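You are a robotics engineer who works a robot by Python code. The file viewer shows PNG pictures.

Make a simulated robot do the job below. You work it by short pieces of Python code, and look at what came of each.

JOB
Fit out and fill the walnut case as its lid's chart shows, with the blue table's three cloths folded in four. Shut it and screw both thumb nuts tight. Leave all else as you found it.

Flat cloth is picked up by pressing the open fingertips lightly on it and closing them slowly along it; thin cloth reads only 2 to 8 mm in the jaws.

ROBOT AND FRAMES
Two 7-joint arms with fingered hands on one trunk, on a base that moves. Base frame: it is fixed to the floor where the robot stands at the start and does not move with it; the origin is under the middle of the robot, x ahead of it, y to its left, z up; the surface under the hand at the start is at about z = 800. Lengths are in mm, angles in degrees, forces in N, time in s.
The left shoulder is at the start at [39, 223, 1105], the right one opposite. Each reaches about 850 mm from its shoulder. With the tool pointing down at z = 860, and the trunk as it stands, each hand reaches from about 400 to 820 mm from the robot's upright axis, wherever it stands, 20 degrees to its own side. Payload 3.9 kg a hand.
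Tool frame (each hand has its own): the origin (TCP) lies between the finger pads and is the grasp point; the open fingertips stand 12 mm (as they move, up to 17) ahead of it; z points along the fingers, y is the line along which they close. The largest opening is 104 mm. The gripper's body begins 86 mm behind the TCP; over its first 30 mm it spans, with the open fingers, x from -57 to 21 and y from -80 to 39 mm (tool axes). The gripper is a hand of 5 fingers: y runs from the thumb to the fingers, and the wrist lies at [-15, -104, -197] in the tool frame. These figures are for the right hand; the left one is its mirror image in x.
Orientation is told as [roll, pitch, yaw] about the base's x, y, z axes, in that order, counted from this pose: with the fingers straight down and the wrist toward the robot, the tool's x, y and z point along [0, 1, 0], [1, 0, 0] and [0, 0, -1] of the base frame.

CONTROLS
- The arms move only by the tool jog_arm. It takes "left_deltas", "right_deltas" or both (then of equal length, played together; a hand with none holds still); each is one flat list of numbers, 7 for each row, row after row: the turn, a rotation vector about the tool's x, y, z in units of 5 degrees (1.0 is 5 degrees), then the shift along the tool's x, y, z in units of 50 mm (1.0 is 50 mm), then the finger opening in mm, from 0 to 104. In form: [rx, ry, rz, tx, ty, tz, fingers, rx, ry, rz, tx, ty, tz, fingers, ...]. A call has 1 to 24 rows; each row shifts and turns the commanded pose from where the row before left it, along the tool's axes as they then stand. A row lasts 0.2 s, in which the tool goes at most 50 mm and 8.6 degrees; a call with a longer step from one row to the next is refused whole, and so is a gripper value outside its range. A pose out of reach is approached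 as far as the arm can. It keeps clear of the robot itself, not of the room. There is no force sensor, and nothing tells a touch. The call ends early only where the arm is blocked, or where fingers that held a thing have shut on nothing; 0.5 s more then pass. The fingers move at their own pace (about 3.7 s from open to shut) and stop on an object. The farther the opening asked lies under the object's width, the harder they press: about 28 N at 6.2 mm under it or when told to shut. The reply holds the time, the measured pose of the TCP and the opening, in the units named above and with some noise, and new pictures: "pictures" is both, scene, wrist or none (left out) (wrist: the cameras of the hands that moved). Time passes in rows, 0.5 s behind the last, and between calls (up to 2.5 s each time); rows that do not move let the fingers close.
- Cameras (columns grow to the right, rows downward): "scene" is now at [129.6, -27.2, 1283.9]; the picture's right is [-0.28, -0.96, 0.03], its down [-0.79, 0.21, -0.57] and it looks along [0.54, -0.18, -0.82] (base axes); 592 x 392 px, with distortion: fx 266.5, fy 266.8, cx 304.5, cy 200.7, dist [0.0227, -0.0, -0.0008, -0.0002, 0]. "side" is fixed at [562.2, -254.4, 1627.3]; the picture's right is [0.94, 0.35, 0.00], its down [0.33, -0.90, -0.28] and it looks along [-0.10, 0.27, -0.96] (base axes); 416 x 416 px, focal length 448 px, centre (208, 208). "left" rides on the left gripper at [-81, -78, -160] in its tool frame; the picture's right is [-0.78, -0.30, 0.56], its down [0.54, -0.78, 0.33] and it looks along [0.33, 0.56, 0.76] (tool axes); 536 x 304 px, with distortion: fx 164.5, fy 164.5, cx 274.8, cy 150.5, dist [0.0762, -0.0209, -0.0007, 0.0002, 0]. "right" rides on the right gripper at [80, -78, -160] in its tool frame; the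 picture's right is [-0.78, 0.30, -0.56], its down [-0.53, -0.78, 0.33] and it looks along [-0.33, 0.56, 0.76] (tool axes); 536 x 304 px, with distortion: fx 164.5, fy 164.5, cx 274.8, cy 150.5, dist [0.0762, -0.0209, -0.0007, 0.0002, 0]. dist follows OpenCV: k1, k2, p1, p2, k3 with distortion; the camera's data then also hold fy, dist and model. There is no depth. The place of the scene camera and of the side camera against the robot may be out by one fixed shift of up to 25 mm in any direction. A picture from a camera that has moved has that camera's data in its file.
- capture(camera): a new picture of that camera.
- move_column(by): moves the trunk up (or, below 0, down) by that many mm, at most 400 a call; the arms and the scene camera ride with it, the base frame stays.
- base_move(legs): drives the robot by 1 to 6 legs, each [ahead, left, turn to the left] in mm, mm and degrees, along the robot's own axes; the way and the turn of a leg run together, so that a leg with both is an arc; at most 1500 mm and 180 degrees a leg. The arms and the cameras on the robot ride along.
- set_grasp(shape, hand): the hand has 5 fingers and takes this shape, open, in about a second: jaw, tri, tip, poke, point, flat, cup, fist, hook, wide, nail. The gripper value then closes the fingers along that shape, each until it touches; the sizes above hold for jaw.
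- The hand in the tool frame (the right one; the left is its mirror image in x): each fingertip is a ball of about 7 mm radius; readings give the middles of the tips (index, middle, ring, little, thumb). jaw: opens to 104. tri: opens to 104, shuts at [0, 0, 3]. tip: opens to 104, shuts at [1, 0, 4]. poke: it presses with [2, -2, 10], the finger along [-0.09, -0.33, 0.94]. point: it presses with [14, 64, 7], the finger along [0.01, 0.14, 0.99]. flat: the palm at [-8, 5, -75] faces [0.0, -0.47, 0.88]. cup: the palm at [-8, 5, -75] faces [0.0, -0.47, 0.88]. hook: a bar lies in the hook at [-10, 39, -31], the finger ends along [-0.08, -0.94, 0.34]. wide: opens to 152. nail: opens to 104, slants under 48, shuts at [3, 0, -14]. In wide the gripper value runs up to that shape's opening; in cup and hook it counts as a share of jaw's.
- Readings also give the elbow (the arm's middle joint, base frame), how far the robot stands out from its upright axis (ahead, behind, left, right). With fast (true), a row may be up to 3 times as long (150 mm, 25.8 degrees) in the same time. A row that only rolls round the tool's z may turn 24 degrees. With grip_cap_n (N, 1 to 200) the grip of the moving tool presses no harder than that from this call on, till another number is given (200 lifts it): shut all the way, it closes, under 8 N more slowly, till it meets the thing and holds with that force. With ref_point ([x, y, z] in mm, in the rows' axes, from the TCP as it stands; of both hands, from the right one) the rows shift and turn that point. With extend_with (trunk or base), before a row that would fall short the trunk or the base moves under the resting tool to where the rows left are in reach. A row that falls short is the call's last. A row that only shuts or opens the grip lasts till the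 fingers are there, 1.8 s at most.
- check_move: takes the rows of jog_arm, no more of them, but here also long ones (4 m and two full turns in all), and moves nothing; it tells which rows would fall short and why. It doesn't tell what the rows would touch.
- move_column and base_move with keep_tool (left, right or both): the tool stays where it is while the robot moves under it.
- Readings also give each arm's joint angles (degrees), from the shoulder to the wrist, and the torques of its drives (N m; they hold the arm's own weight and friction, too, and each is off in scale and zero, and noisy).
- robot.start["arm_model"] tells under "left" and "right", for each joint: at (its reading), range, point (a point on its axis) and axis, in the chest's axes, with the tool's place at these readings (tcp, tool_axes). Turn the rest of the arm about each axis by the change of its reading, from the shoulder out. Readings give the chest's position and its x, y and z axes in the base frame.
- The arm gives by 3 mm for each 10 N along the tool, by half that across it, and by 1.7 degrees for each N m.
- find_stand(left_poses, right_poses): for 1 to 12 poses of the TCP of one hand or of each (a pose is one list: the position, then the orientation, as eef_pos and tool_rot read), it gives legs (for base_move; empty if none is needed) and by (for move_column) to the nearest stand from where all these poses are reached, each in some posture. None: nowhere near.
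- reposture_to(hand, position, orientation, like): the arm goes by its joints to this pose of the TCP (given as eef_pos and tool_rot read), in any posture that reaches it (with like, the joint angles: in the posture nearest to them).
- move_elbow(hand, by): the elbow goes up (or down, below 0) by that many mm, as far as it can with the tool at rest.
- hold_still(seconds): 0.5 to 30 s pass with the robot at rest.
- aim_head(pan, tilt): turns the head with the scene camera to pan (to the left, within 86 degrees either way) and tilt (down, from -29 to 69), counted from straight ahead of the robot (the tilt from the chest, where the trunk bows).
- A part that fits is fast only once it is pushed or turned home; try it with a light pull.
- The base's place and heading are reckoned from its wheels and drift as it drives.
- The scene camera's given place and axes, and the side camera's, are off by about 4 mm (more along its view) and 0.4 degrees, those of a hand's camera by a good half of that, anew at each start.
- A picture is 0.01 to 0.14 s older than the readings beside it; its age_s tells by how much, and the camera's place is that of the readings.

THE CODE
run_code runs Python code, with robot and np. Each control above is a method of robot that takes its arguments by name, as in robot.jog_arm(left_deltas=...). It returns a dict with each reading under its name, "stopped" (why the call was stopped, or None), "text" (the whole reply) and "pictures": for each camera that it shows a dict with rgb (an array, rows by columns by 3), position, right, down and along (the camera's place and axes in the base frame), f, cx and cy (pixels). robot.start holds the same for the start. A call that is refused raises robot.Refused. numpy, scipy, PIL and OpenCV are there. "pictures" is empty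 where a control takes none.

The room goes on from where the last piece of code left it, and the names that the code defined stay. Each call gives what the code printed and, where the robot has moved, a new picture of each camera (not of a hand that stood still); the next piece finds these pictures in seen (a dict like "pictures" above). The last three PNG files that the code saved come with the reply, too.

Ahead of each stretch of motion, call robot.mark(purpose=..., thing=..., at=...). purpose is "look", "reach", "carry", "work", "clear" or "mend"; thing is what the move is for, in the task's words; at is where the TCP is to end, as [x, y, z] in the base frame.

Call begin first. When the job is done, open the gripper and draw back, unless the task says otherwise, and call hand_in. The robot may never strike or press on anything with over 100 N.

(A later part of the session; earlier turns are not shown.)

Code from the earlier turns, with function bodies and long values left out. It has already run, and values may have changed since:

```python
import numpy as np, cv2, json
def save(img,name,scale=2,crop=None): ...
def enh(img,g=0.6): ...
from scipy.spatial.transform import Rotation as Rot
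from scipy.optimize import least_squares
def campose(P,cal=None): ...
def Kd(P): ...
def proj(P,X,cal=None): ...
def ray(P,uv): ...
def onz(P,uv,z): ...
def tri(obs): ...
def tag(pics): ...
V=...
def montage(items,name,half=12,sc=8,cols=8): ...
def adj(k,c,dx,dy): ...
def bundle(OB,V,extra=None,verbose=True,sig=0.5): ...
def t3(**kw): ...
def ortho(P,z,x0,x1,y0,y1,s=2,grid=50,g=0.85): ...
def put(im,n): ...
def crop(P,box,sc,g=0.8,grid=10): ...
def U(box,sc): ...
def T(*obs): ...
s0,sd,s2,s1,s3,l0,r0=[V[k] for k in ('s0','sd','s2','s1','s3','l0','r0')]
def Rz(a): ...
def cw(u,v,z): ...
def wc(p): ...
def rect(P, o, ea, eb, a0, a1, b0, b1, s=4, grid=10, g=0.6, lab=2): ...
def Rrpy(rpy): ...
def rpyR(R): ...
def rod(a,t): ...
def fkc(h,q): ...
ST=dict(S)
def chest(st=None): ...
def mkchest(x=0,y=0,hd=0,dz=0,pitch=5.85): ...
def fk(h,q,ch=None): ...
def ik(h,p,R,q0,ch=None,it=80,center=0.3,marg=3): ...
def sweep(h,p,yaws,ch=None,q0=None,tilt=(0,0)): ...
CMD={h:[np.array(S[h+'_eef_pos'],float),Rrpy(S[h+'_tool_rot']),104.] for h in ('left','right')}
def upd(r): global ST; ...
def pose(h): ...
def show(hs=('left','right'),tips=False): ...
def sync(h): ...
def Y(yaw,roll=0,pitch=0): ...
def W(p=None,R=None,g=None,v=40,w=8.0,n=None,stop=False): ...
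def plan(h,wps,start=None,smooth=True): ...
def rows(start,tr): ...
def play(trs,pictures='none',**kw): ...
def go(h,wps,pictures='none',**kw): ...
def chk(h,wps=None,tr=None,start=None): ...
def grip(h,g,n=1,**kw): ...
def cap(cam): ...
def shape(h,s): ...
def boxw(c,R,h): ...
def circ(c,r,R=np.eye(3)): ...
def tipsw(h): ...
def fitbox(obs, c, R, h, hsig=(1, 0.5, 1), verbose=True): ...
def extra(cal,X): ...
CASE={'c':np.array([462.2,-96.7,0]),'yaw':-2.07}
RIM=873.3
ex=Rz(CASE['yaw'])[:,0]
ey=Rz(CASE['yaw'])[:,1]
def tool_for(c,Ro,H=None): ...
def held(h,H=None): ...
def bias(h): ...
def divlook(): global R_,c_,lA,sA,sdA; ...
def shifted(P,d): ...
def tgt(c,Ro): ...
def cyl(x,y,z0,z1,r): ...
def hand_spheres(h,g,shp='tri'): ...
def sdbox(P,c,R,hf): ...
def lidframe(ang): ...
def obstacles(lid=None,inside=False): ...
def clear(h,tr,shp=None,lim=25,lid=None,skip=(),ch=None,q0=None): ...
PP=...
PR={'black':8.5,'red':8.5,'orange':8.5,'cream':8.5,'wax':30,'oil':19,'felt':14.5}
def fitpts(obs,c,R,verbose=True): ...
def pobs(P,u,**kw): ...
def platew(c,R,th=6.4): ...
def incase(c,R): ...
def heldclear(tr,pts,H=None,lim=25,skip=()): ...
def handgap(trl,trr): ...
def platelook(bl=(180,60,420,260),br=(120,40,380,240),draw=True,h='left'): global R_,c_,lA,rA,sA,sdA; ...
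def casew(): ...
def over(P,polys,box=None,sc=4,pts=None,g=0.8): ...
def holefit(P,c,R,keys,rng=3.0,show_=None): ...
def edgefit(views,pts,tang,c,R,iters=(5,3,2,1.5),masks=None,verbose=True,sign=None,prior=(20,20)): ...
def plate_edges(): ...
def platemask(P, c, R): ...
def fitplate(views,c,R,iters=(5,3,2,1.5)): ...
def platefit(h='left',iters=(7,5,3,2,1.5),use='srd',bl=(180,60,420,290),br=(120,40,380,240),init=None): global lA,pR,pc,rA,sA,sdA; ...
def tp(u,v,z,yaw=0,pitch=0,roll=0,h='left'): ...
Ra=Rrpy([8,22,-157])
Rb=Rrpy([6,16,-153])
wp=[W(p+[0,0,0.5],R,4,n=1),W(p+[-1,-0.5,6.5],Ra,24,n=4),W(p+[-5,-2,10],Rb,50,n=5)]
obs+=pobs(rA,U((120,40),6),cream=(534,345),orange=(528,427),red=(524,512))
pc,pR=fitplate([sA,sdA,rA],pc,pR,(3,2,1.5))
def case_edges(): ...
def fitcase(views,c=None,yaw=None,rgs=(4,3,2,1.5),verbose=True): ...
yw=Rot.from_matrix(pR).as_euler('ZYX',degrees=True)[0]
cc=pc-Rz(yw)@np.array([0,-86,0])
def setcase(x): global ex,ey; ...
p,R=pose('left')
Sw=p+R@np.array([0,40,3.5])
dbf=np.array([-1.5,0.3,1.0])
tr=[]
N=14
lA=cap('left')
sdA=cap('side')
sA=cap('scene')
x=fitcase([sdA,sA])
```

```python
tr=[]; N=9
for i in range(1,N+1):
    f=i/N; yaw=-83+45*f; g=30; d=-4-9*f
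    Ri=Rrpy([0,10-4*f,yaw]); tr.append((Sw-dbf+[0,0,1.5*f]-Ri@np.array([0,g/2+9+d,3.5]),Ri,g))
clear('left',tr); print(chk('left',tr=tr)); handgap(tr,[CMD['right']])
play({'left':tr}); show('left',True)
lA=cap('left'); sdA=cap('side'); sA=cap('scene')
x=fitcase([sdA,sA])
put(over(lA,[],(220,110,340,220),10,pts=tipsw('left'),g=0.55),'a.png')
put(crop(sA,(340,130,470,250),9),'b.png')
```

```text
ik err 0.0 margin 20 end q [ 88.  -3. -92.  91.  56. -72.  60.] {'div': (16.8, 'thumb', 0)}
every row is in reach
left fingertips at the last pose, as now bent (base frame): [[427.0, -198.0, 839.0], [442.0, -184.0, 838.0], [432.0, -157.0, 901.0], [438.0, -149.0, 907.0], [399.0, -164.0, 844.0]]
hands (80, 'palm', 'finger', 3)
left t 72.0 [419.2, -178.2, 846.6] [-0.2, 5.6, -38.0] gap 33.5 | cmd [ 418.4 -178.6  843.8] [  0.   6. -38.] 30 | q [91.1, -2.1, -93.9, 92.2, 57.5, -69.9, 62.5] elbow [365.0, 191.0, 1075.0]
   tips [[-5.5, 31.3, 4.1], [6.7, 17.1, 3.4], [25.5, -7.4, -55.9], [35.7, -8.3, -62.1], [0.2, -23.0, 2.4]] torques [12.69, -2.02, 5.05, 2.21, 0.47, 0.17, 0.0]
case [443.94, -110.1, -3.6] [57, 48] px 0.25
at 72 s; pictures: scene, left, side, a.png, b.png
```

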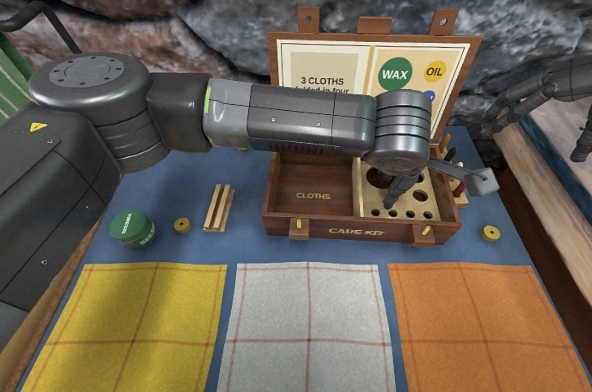

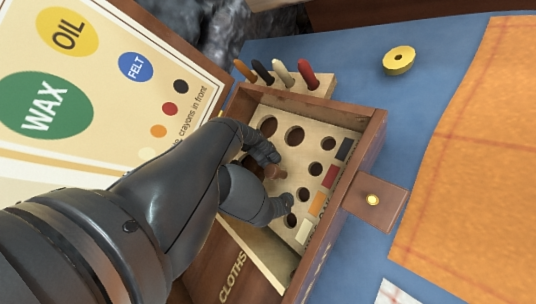

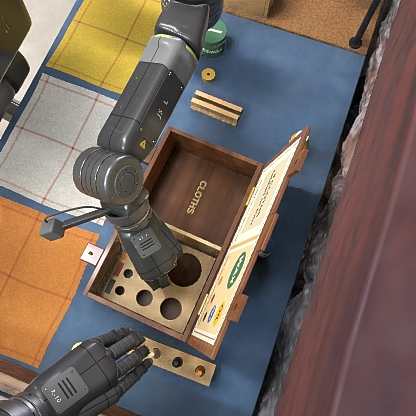

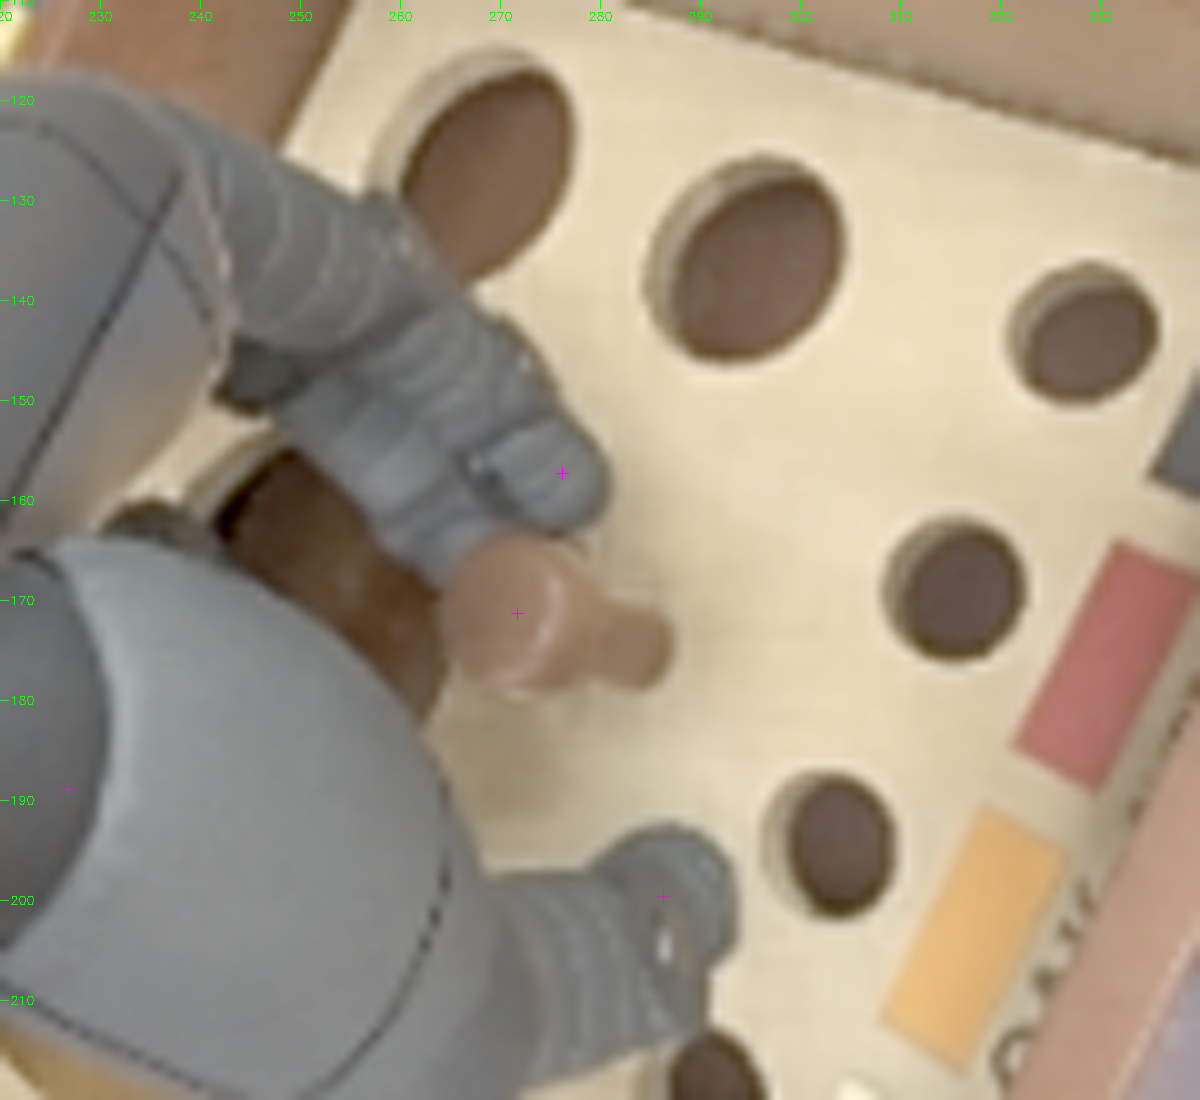

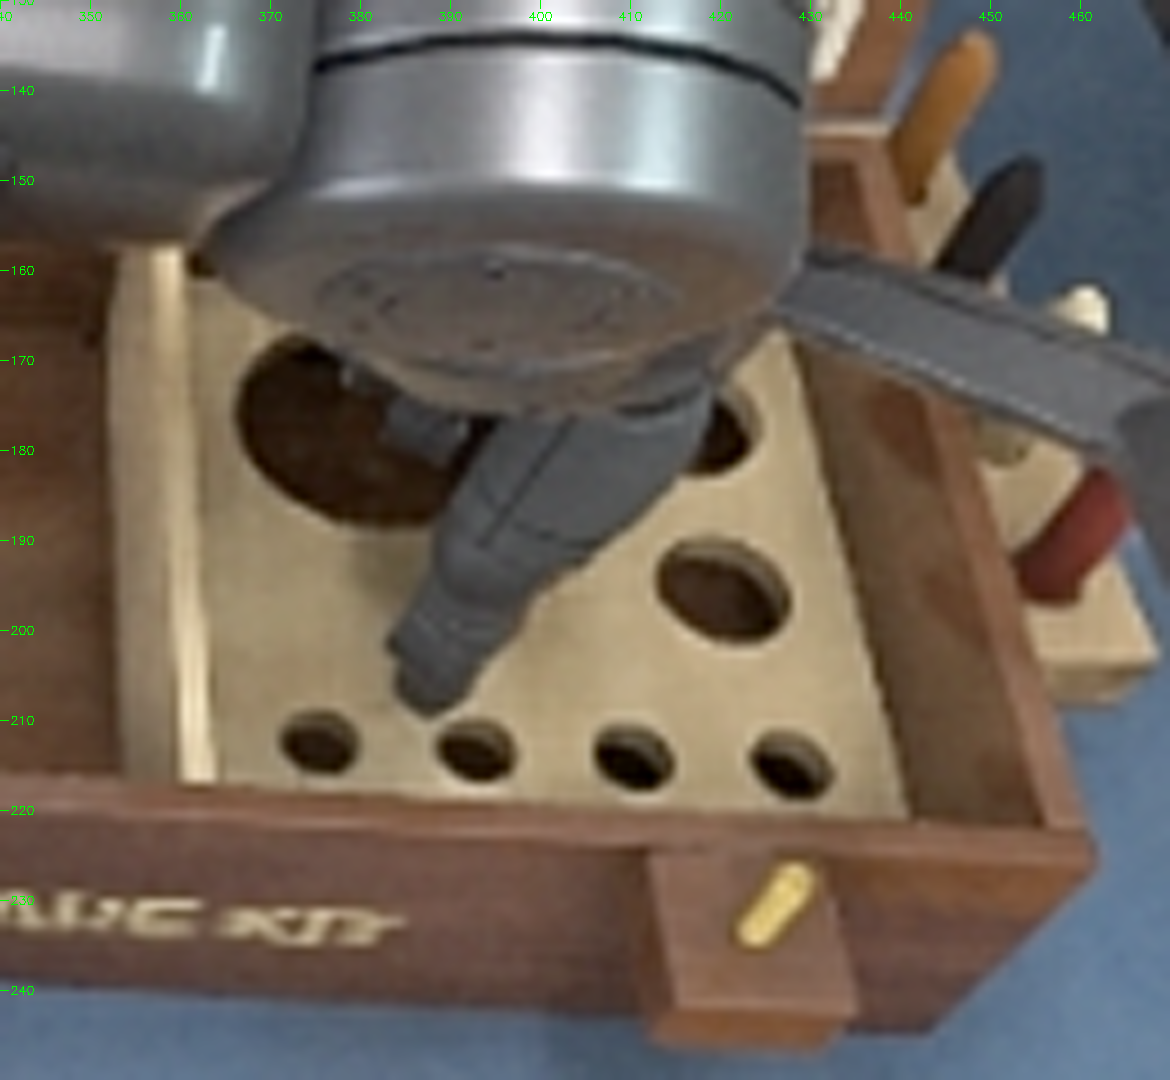

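```python
setcase(fitcase([sdA,sA],verbose=False))
def tiles(views,c,polys,half=22,sc=7):
    ims=[]
    for P in views:
        uv=proj(P,c)[0].astype(int); H_,W_=P['rgb'].shape[:2]
        x0=int(np.clip(uv[0]-half,0,W_-2*half)); y0=int(np.clip(uv[1]-half,0,H_-2*half)); bx=(x0,y0,x0+2*half,y0+2*half)
        ims.append(np.vstack([crop(P,bx,sc),over(P,polys,bx,sc)]))
    return np.hstack(ims)
print(tri([(s0,U((0,130),7)(258,1070)),(s2,U((370,220),7)(213,432))]))
wx=cyl(355.5,293.3,799.5,845,26.5)+cyl(355.5,293.3,845,857,27.5)
put(tiles([V['sd5'],V['s4'],s2,s0,V['l3']],[355.5,293.3,830],wx,40,4),'a.png')
ox=cyl(597.5,132,799.5,840,17)+cyl(597.5,132,850,861.5,11)
put(tiles([V['s4'],s0,V['l0'],V['l3'],V['l5'],sdA],[597.5,132,830],ox,22,7),'b.png')
```

```text
(array([354.7, 293. , 857. ]), np.float64(0.0597020723171795))
at 72 s; pictures: a.png, b.png
```

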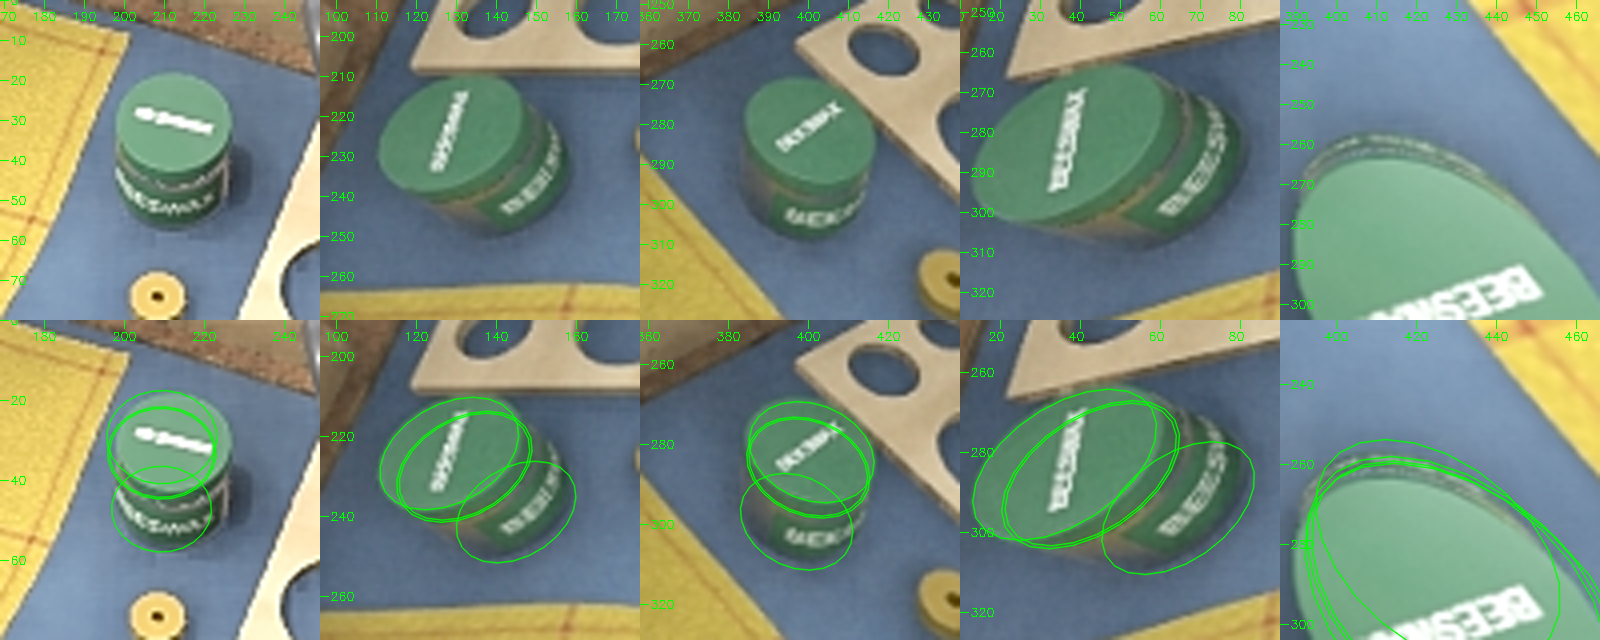

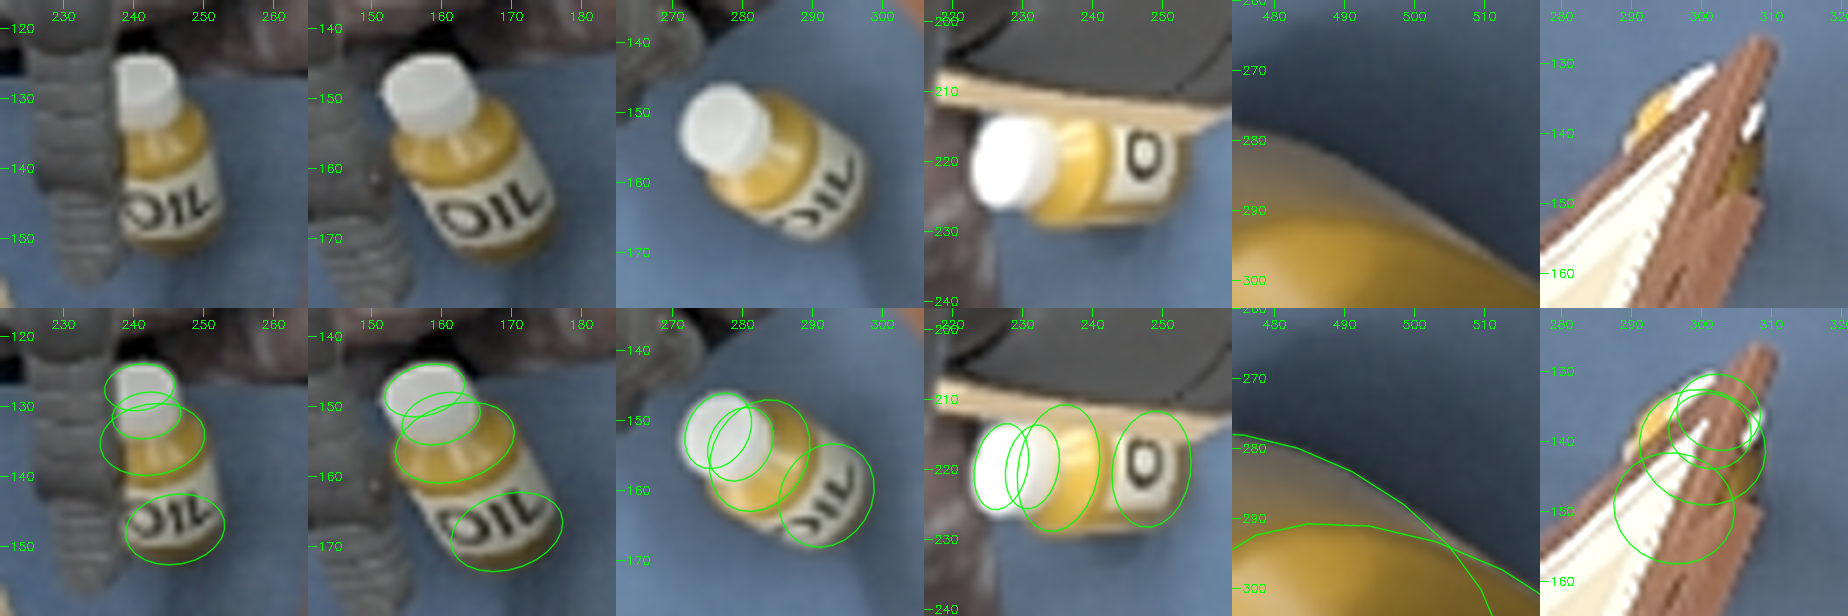

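```python
WX,e=tri([(s0,U((0,130),7)(258,1070)),(s2,U((370,220),7)(213,432)),(V['sd5'],np.array([169+174/4,121/4]))]); print(WX,e)
wx=cyl(WX[0],WX[1],799.5,WX[2]-11,27.5)+cyl(WX[0],WX[1],WX[2]-11,WX[2],28.5)
put(tiles([V['sd5'],V['s4'],s2,s0,V['l3']],[355.5,293.3,830],wx,40,4),'a.png')
pc,pR=fitplate([sA,sdA,lA],cw(0,-86.5,832),Rz(CASE['yaw']),(3,2,1.5)); print(incase(pc,pR))
PC=np.array([wc(pc)[0],wc(pc)[1]])
def well(k,z): return cw(PC[0]+PP[k][0],PC[1]+PP[k][1],z)
EXTRA={'knob':(well('knob',846),np.eye(3),np.array([7,7,15.]))}
for yaw in (-135,-120,-105,-90,-60,-45,-30):
    print(yaw); clear('left',[(well('wax',852),Y(yaw+CASE['yaw']),64)],lim=12,q0=[85,0,-90,75,95,-60,-30])
```

```text
[359.2 298.2 849.7] 0.7683208314661556
edges [72, 85, 68] median px 0.29
(array([ -1.5, -86. , 832.6]), array([ 0.2,  0.4, -0.3]))
-135
ik err 3.7 margin 3 end q [ 91. -20. -95.  25. 128. -87. -96.] {'lid': (-41.1, 'wrist', 0), 'lugs': (-37.5, 'wrist', 0), 'back': (6.6, 'thumb', 0), 'div': (8.9, 'thumb', 0), 'knob': (1.6, 'finger', 0)}
-120
ik err 0.0 margin 13 end q [ 87. -10. -84.  44. 114. -77. -74.] {'lid': (-22.5, 'wrist', 0), 'lugs': (-19.1, 'wrist', 0), 'div': (2.1, 'thumb', 0), 'knob': (9.4, 'finger', 0)}
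-105
ik err 0.0 margin 19 end q [ 86.  -4. -84.  57. 107. -67. -54.] {'lid': (0.3, 'wrist', 0), 'lugs': (4.2, 'wrist', 0), 'div': (-2.1, 'thumb', 0)}
-90
ik err 0.0 margin 24 end q [ 86.   1. -86.  68.  98. -58. -32.] {'lid': (3.4, 'curled', 0), 'back': (10.6, 'curled', 0), 'div': (-3.6, 'thumb', 0)}
-60
ik err 0.0 margin 27 end q [ 91.   4. -94.  82.  74. -50.  20.] {'lid': (-2.8, 'curled', 0), 'back': (5.3, 'finger', 0), 'div': (2.1, 'thumb', 0)}
-45
ik err 0.0 margin 26 end q [ 92.   3. -95.  86.  62. -55.  44.] {'lid': (-0.7, 'curled', 0), 'back': (-2.9, 'finger', 0), 'div': (8.9, 'thumb', 0)}
-30
ik err 0.0 margin 23 end q [ 92.   0. -95.  87.  54. -65.  63.] {'lid': (-3.2, 'finger', 0), 'back': (-8.6, 'finger', 0)}
at 72 s; pictures: a.png
```

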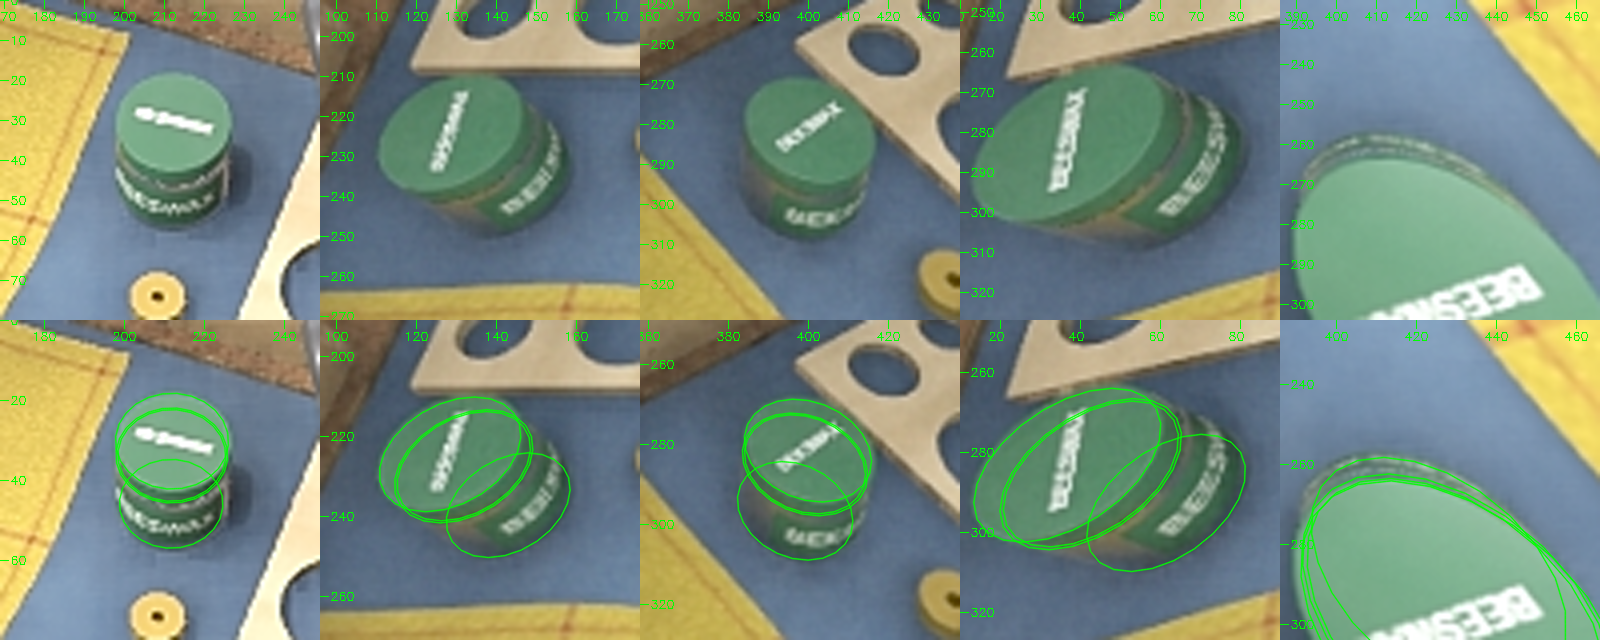

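```python
def minclear(h,p,R,g,shp='tri',lid=None,skip=('table',)):
    C,r,nm=hand_spheres(h,g,shp); P=p+C@R.T; out=[]
    for k,(c,Rb,hf) in obstacles(lid).items():
        if k in skip: continue
        d=sdbox(P,c,Rb,hf)-r; j=d.argmin(); out.append((round(float(d[j]),1),k,nm[j]))
    return sorted(out)
def search(h,p,g,yaws,rolls=(0,),pitches=(0,),shp='tri',top=6,q0=None,**kw):
    res=[]
    for y in yaws:
        for r_ in rolls:
            for pt in pitches:
                m=minclear(h,p,Y(y,r_,pt),g,shp,**kw); res.append((m[0][0]-0.08*(abs(r_)+abs(pt)),y,r_,pt,m[:3]))
    for s in sorted(res,reverse=True)[:top]:
        q,e,mg=ik(h,p,Y(*s[1:4]),q0 if q0 is not None else ST[h+'_joint angles']); print(s[1:],'ik',round(e),round(mg))
search('left',well('wax',853),60,range(-125,-40,5),(0,5,10,15),(-5,0,5))
EXTRA['wax']=(well('wax',831),Rz(0),np.array([23,23,26.]))
print('oil left'); search('left',well('oil',864),30,range(-125,20,10),(0,5,10),(-5,0,5))
print('oil pick'); EXTRA2=EXTRA.copy(); search('left',np.array([597.5,132,858]),40,range(-100,20,10),(0,5,10),(-5,0,5))
```

```text
(-60, 15, 0, [(7.4, 'div', 'thumb'), (8.3, 'back', 'finger'), (10.2, 'lid', 'curled')]) ik 0 24
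(-60, 15, 5, [(7.3, 'back', 'finger'), (7.3, 'lid', 'curled'), (8.5, 'div', 'thumb')]) ik 0 21
(-55, 15, -5, [(6.8, 'back', 'finger'), (8.8, 'div', 'thumb'), (13.5, 'lid', 'curled')]) ik 0 25
(-65, 15, 5, [(6.8, 'div', 'thumb'), (7.9, 'lid', 'curled'), (10.8, 'back', 'finger')]) ik 0 22
(-60, 10, 0, [(5.9, 'lid', 'curled'), (6.5, 'div', 'thumb'), (6.8, 'back', 'finger')]) ik 0 25
(-60, 15, -5, [(6.2, 'div', 'thumb'), (9.4, 'back', 'finger'), (13.2, 'lid', 'curled')]) ik 0 26
oil left
(-25, 10, -5, [(1.6, 'back', 'finger'), (2.7, 'rwall', 'finger'), (3.5, 'lid', 'finger')]) ik 0 4
(-25, 5, -5, [(1.2, 'back', 'finger'), (2.2, 'lid', 'finger'), (3.2, 'rwall', 'finger')]) ik 0 7
(-15, 10, -5, [(1.5, 'back', 'finger'), (1.7, 'lid', 'finger'), (6.7, 'rwall', 'finger')]) ik 62 3
(-5, 0, -5, [(0.7, 'lid', 'finger'), (1.9, 'back', 'finger'), (13.0, 'rwall', 'finger')]) ik 2 3
(-25, 0, -5, [(0.7, 'lid', 'finger'), (0.8, 'back', 'finger'), (3.9, 'rwall', 'finger')]) ik 0 10
(-5, 5, -5, [(0.9, 'lid', 'finger'), (2.1, 'back', 'finger'), (12.4, 'rwall', 'finger')]) ik 76 3
oil pick
(-90, 10, 0, [(26.5, 'wall', 'curled'), (28.1, 'lid', 'finger'), (35.8, 'beam', 'wrist')]) ik 0 51
(-90, 10, -5, [(26.5, 'wall', 'curled'), (30.9, 'lid', 'finger'), (42.1, 'beam', 'wrist')]) ik 0 47
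(-90, 10, 5, [(26.0, 'lid', 'finger'), (26.5, 'wall', 'curled'), (31.0, 'beam', 'wrist')]) ik 0 52
(-40, 10, -5, [(24.3, 'wall', 'curled'), (48.0, 'lid', 'finger'), (78.4, 'back', 'finger')]) ik 0 49
(-80, 10, -5, [(23.5, 'wall', 'curled'), (33.0, 'lid', 'finger'), (50.4, 'back', 'finger')]) ik 0 52
(-80, 10, 0, [(22.7, 'wall', 'curled'), (31.3, 'lid', 'finger'), (47.2, 'back', 'finger')]) ik 0 57
at 72 s; pictures: none, as the robot has not moved
```

```python
robot.mark(purpose="clear",thing="well plate",at=[425,-183,905])
p0,R0c,_=CMD['left']; yv=R0c[:,1]*[1,1,0]
RW=Y(-60,12,0)
wp=[W(p0+yv*8+[0,0,4],None,38,n=2),W(p0+yv*9+[0,0,35],None,42,v=14),W([420,-120,925],Y(-45,5,2),55),W([375,200,925],RW,76),W([359.5,298,885],RW,78,v=30)]
tr=plan('left',wp); clear('left',tr); print(chk('left',tr=tr),len(tr))
play({'left':tr[:6]}); robot.mark(purpose="reach",thing="wax",at=[359.5,298,846]); play({'left':tr[6:]}); show('left',True)
lA=cap('left'); sdA=cap('side'); sA=cap('scene')
setcase(fitcase([sdA,sA]))
pc,pR=fitplate([sA,sdA,cap('right')],cw(0,-86.5,832),Rz(CASE['yaw']),(3,2,1.5)); print(incase(pc,pR))
put(over(lA,wx,(200,100,400,280),6,pts=tipsw('left')),'a.png')
put(np.hstack([over(sdA,casew()+platew(pc,pR),(70,110,300,370),4,g=0.6),over(sA,casew()+platew(pc,pR),(250,60,480,320),4)]),'b.png')
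```

```text
ik err 0.0 margin 6 end q [ 91.  94. -90. 133.  91. -47. -27.] {'knob': (-1.0, 'finger', 0), 'wax': (-3.9, 'finger', 0)}
every row is in reach
left fingertips at the last pose, as now bent (base frame): [[371.0, 270.0, 880.0], [373.0, 288.0, 884.0], [366.0, 311.0, 946.0], [374.0, 317.0, 954.0], [347.0, 319.0, 883.0]] 20
left t 77.6 [358.1, 298.4, 886.0] [11.9, 0.0, -59.8] gap 77.7 | cmd [359.5 298.  885. ] [ 12.   0. -60.] 78.0 | q [89.3, 93.8, -89.0, 132.9, 91.0, -47.3, -26.4] elbow [37.0, 551.0, 1106.0]
   tips [[-9.8, 46.2, 4.1], [7.7, 45.2, 3.8], [24.8, -6.9, -55.0], [38.3, -7.9, -62.4], [0.0, -45.8, 3.4]] torques [4.66, 1.28, 5.6, 0.53, 0.08, 0.82, 0.09]
case [443.92, -109.73, -3.58] [71, 59] px 0.22
edges [122, 128, 112] median px 0.26
(array([ -1.3, -86.9, 832.2]), array([-0. ,  0.2, -0.1]))
at 78 s; pictures: scene, left, side, a.png, b.png
```

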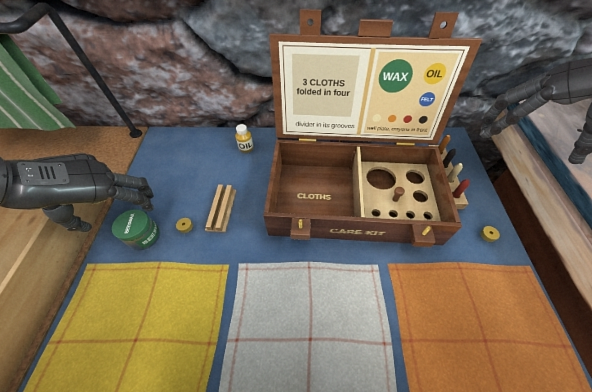

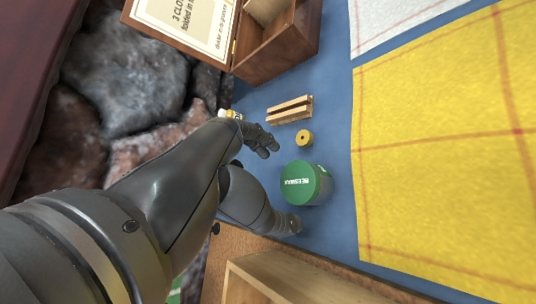

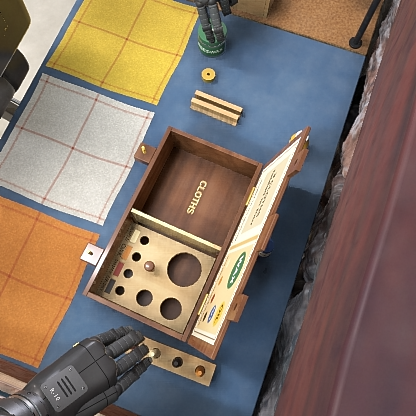

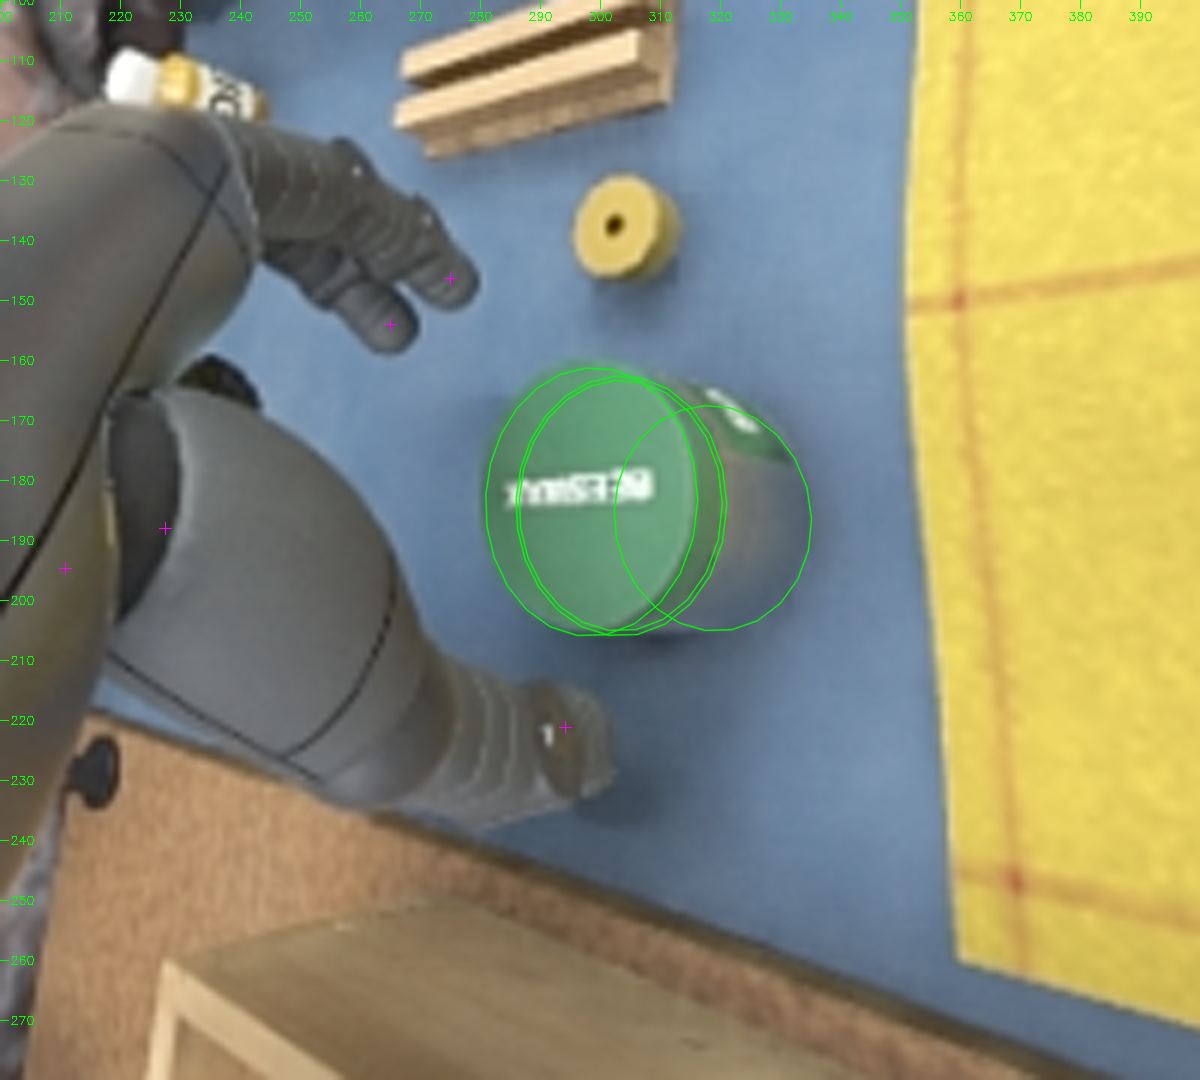

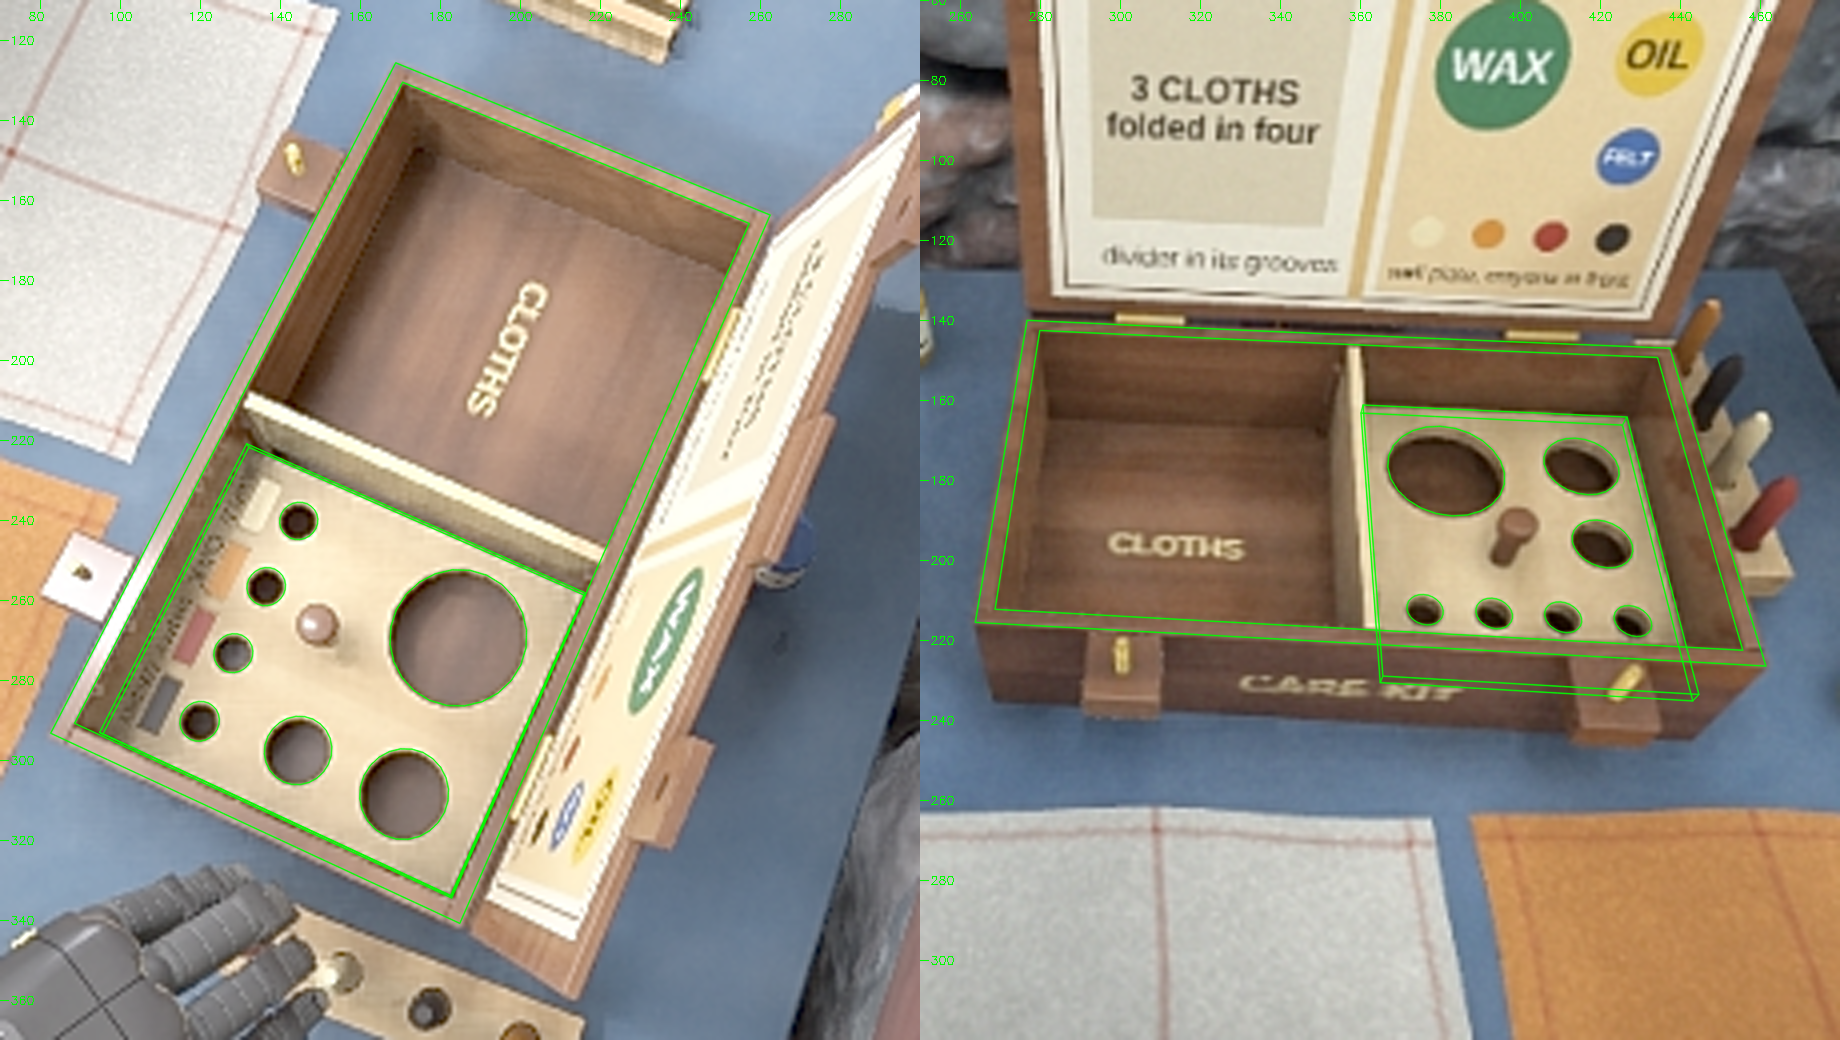

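```python
PC=np.array([wc(pc)[0],wc(pc)[1]])
db,dRb=bias('left')
def at(pt,R,off=(0,0,3.5)): return np.array(pt,float)-R@np.array(off)
go('left',[W(at([360.2,297.4,841],RW,(0,0.5,3.5))-db,RW,70,v=16)])
grip('left',0,1,grip_cap_n=12); show('left',True)
p1,R1=pose('left'); HOLD=(R1.T@(np.array([360.2,297.4,799.5])-p1),R1.T)
robot.mark(purpose="carry",thing="wax",at=well('wax',851).tolist())
go('left',[W(CMD['left'][0]+[0,0,15],v=10),W(CMD['left'][0]+[10,-20,95],v=30)]); show('left',True)
lA=cap('left'); sdA=cap('side'); sA=cap('scene')
def cylw(c,R,prof): return [circ(c+R@np.array([0,0,z]),r,R) for z,r in prof]
WAXP=[(0,27),(39,28),(50.3,28.3)]
c_,R_=held('left')
put(over(lA,cylw(c_,R_,WAXP),(220,120,360,240),9,pts=tipsw('left')),'a.png')
put(tiles([sA,sdA],c_+[0,0,25],cylw(c_,R_,WAXP),45,6),'b.png')
```

```text
left t 80.9 [359.5, 298.0, 843.8] [11.9, 0.0, -59.8] gap 50.5 | cmd [360.7 297.1 843.4] [ 12.   0. -60.] 0 | q [83.9, 92.2, -93.0, 131.4, 84.6, -40.2, -25.9] elbow [46.0, 551.0, 1103.0]
   tips [[-9.0, 32.4, 3.8], [9.0, 32.2, 3.4], [25.6, -7.3, -61.3], [35.2, -6.9, -67.5], [-0.1, -34.2, 2.7]] torques [5.29, 2.68, 5.79, 1.31, 0.09, 0.97, 0.03]
left t 82.6 [369.6, 277.7, 939.0] [11.9, 0.0, -59.8] gap 50.4 | cmd [370.7 277.1 938.4] [ 12.   0. -60.] 0.0 | q [92.5, 89.0, -80.0, 132.9, 94.8, -56.4, -19.7] elbow [64.0, 550.0, 1108.0]
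   tips [[-9.0, 32.4, 3.8], [9.0, 32.2, 3.4], [25.6, -4.9, -64.7], [36.5, -4.8, -70.6], [-0.1, -34.2, 2.7]] torques [6.28, 1.32, 5.93, -0.53, 0.09, 1.12, -0.01]
at 83 s; pictures: scene, left, side, a.png, b.png
```

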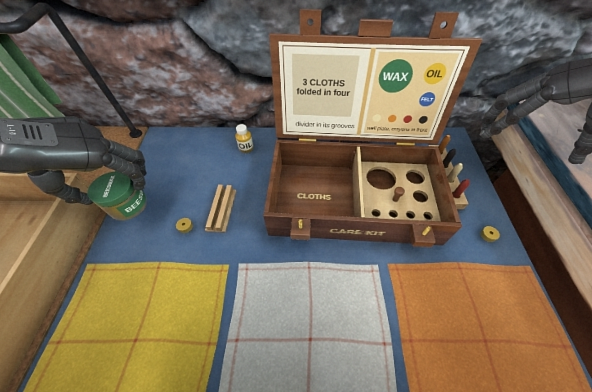

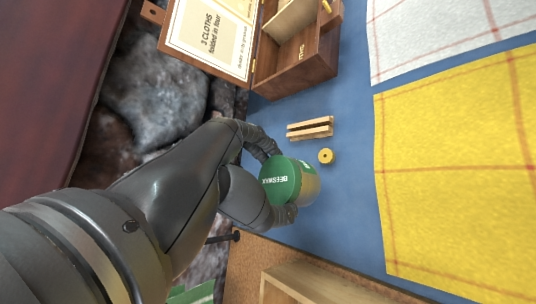

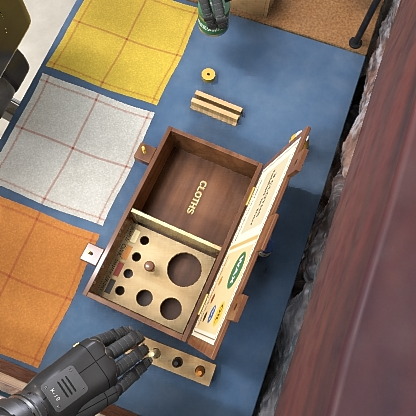

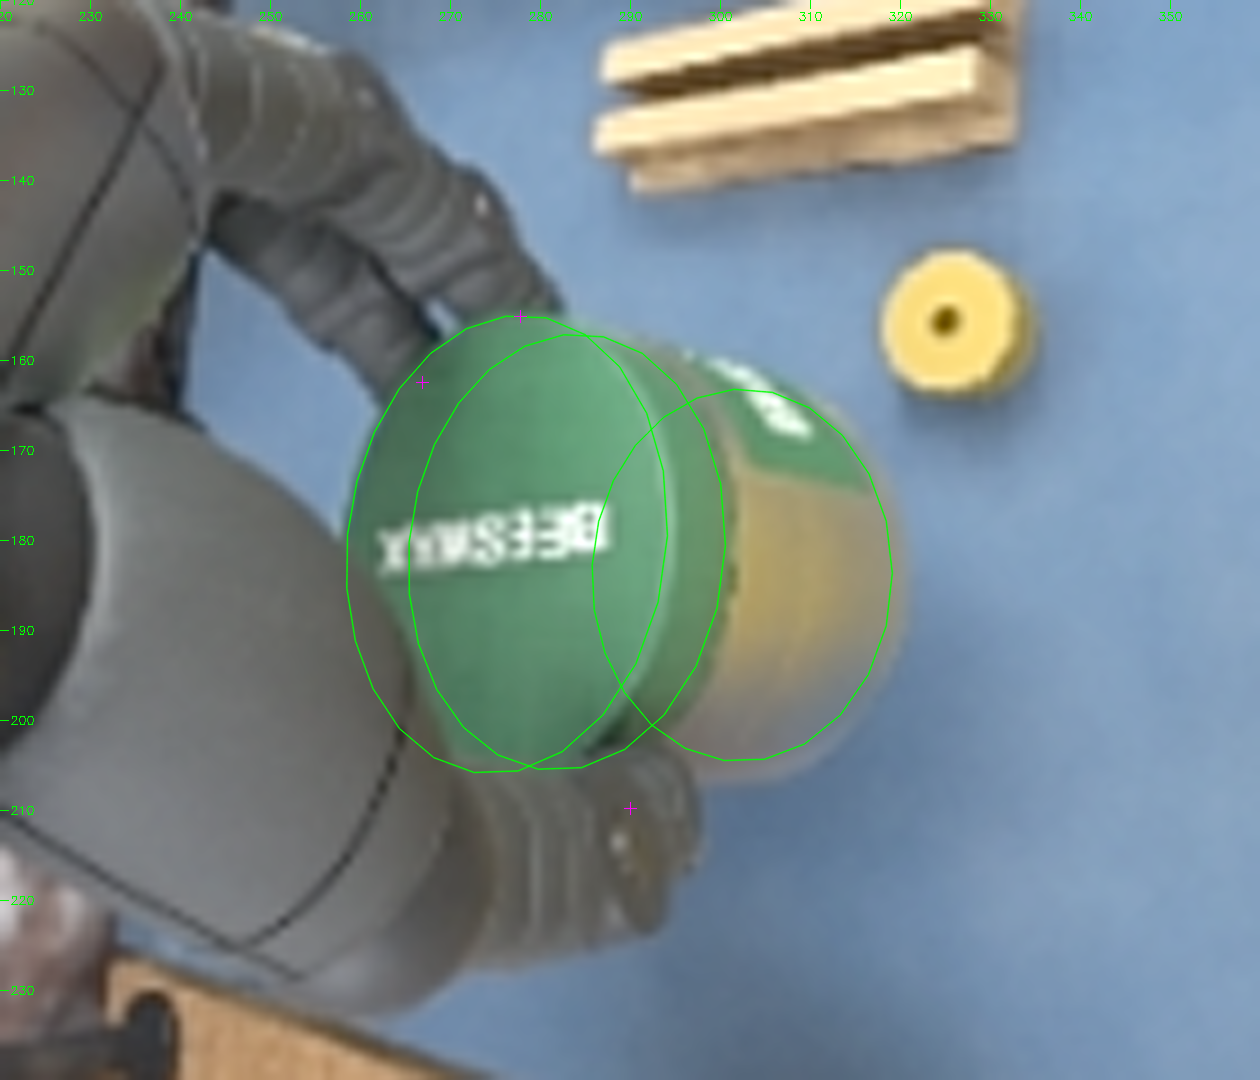

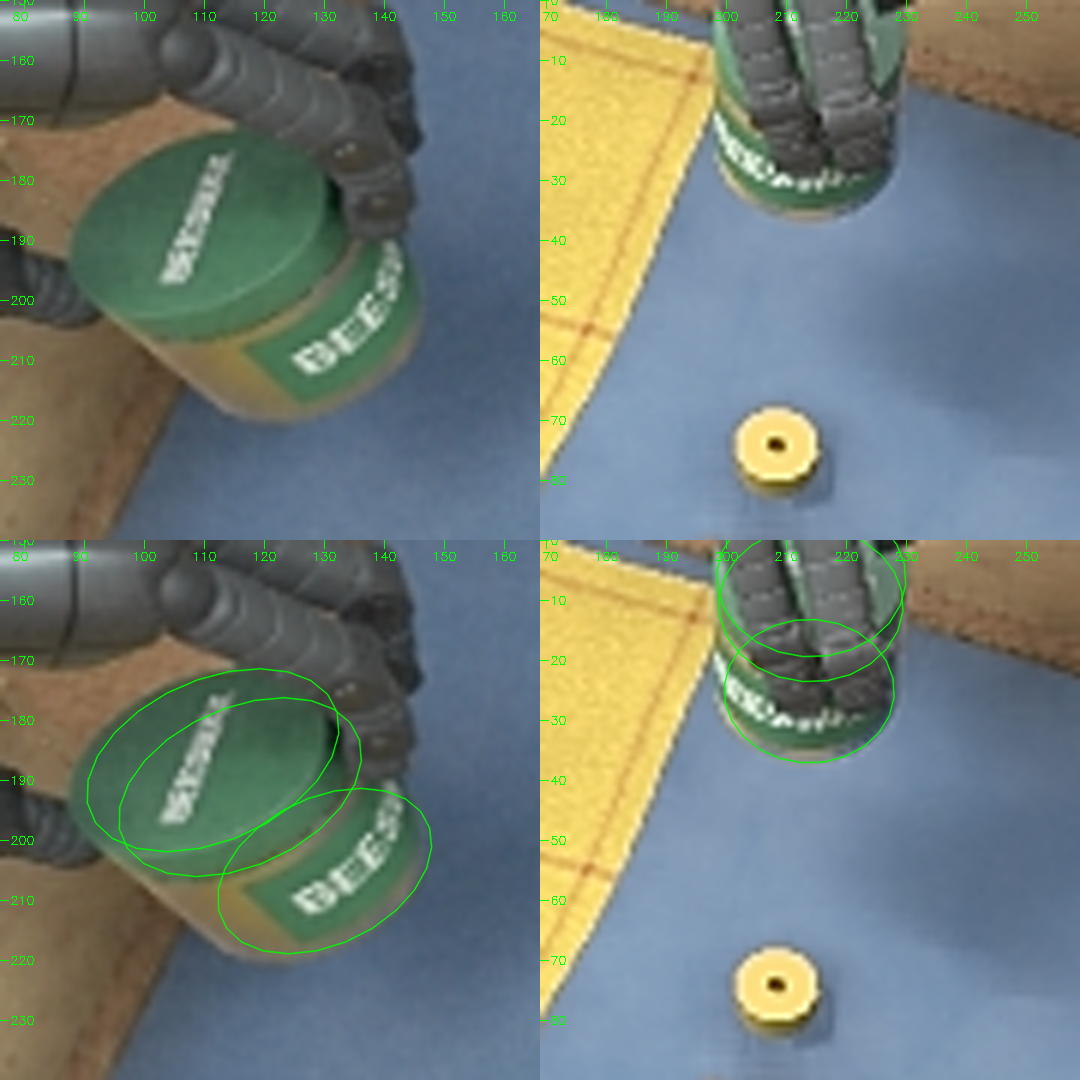

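```python
p1,R1=pose('left'); c_,R_=held('left'); HOLD=(R1.T@(c_+[-0.9,1.1,0]-p1),R1.T); WAXP=[(0,28.1),(39,28.1),(50.3,28.3)]
EXTRA.pop('wax',None); db=np.array([-1.3,1.0,1.0])
def hp(c,Ro=np.eye(3)):
    pt,Rt=tool_for(c,Ro); return pt-db,Rt
w=well('wax',0)
wp=[W(*hp([440,0,895])),W(*hp([w[0]-4,w[1]+8,890]),v=30),W(*hp([w[0],w[1]+0.7,868]),v=14),W(*hp([w[0],w[1]+0.7,839]),v=10)]
tr=plan('left',wp); clear('left',tr); heldclear(tr,[p for z,r in WAXP for p in circ([0,0,z],r)]); print(chk('left',tr=tr))
play({'left':tr}); show('left',True)
def itemlook(h,prof,k,bx=(220,120,360,240),sc=9):
    global hA,sdA,sA,oA
    hA=cap(h); sdA=cap('side'); sA=cap('scene'); oA=cap('right' if h=='left' else 'left')
    c_,R_=held(h); print('model bottom - well',wc(c_)-wc(well(k,832.2)))
    ph=[circ(well(kk,832.2),r) for kk,r in PR.items()]
    put(np.hstack([crop(hA,bx,sc-2,0.65),over(hA,cylw(c_,R_,prof)+ph,bx,sc-2,pts=tipsw(h),g=0.65)]),'a.png')
    put(tiles([sA,sdA,oA],c_+[0,0,15],cylw(c_,R_,prof)+ph,35,8),'b.png')
itemlook('left',WAXP,'wax')
```

```text
ik err 0.0 margin 10 end q [ 92.   1. -91.  87.  58. -61.  30.] {'lid': (12.9, 'curled', 18)}
held {'back': (16.3, 15), 'lwall': (20.6, 5), 'div': (18.6, 12), 'knob': (23.5, 15)}
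every row is in reach
left fingertips at the last pose, as now bent (base frame): [[489.0, -201.0, 877.0], [504.0, -192.0, 881.0], [487.0, -159.0, 952.0], [496.0, -154.0, 960.0], [463.0, -139.0, 880.0]]
left t 87.5 [480.2, -168.9, 883.0] [12.0, 0.0, -59.8] gap 50.3 | cmd [ 481.1 -169.8  882.3] [ 11.9   0.  -59.8] 0.0 | q [90.8, 1.5, -89.0, 88.2, 56.8, -63.0, 29.6] elbow [366.0, 211.0, 1078.0]
   tips [[-9.0, 32.4, 3.8], [9.0, 32.2, 3.4], [24.4, -4.1, -64.9], [36.5, -4.8, -70.6], [-0.1, -34.2, 2.7]] torques [16.45, 0.44, 7.39, 1.14, -0.59, 0.61, 0.06]
model bottom - well [0.4 0.7 6.5]
at 87 s; pictures: scene, left, side, a.png, b.png
```

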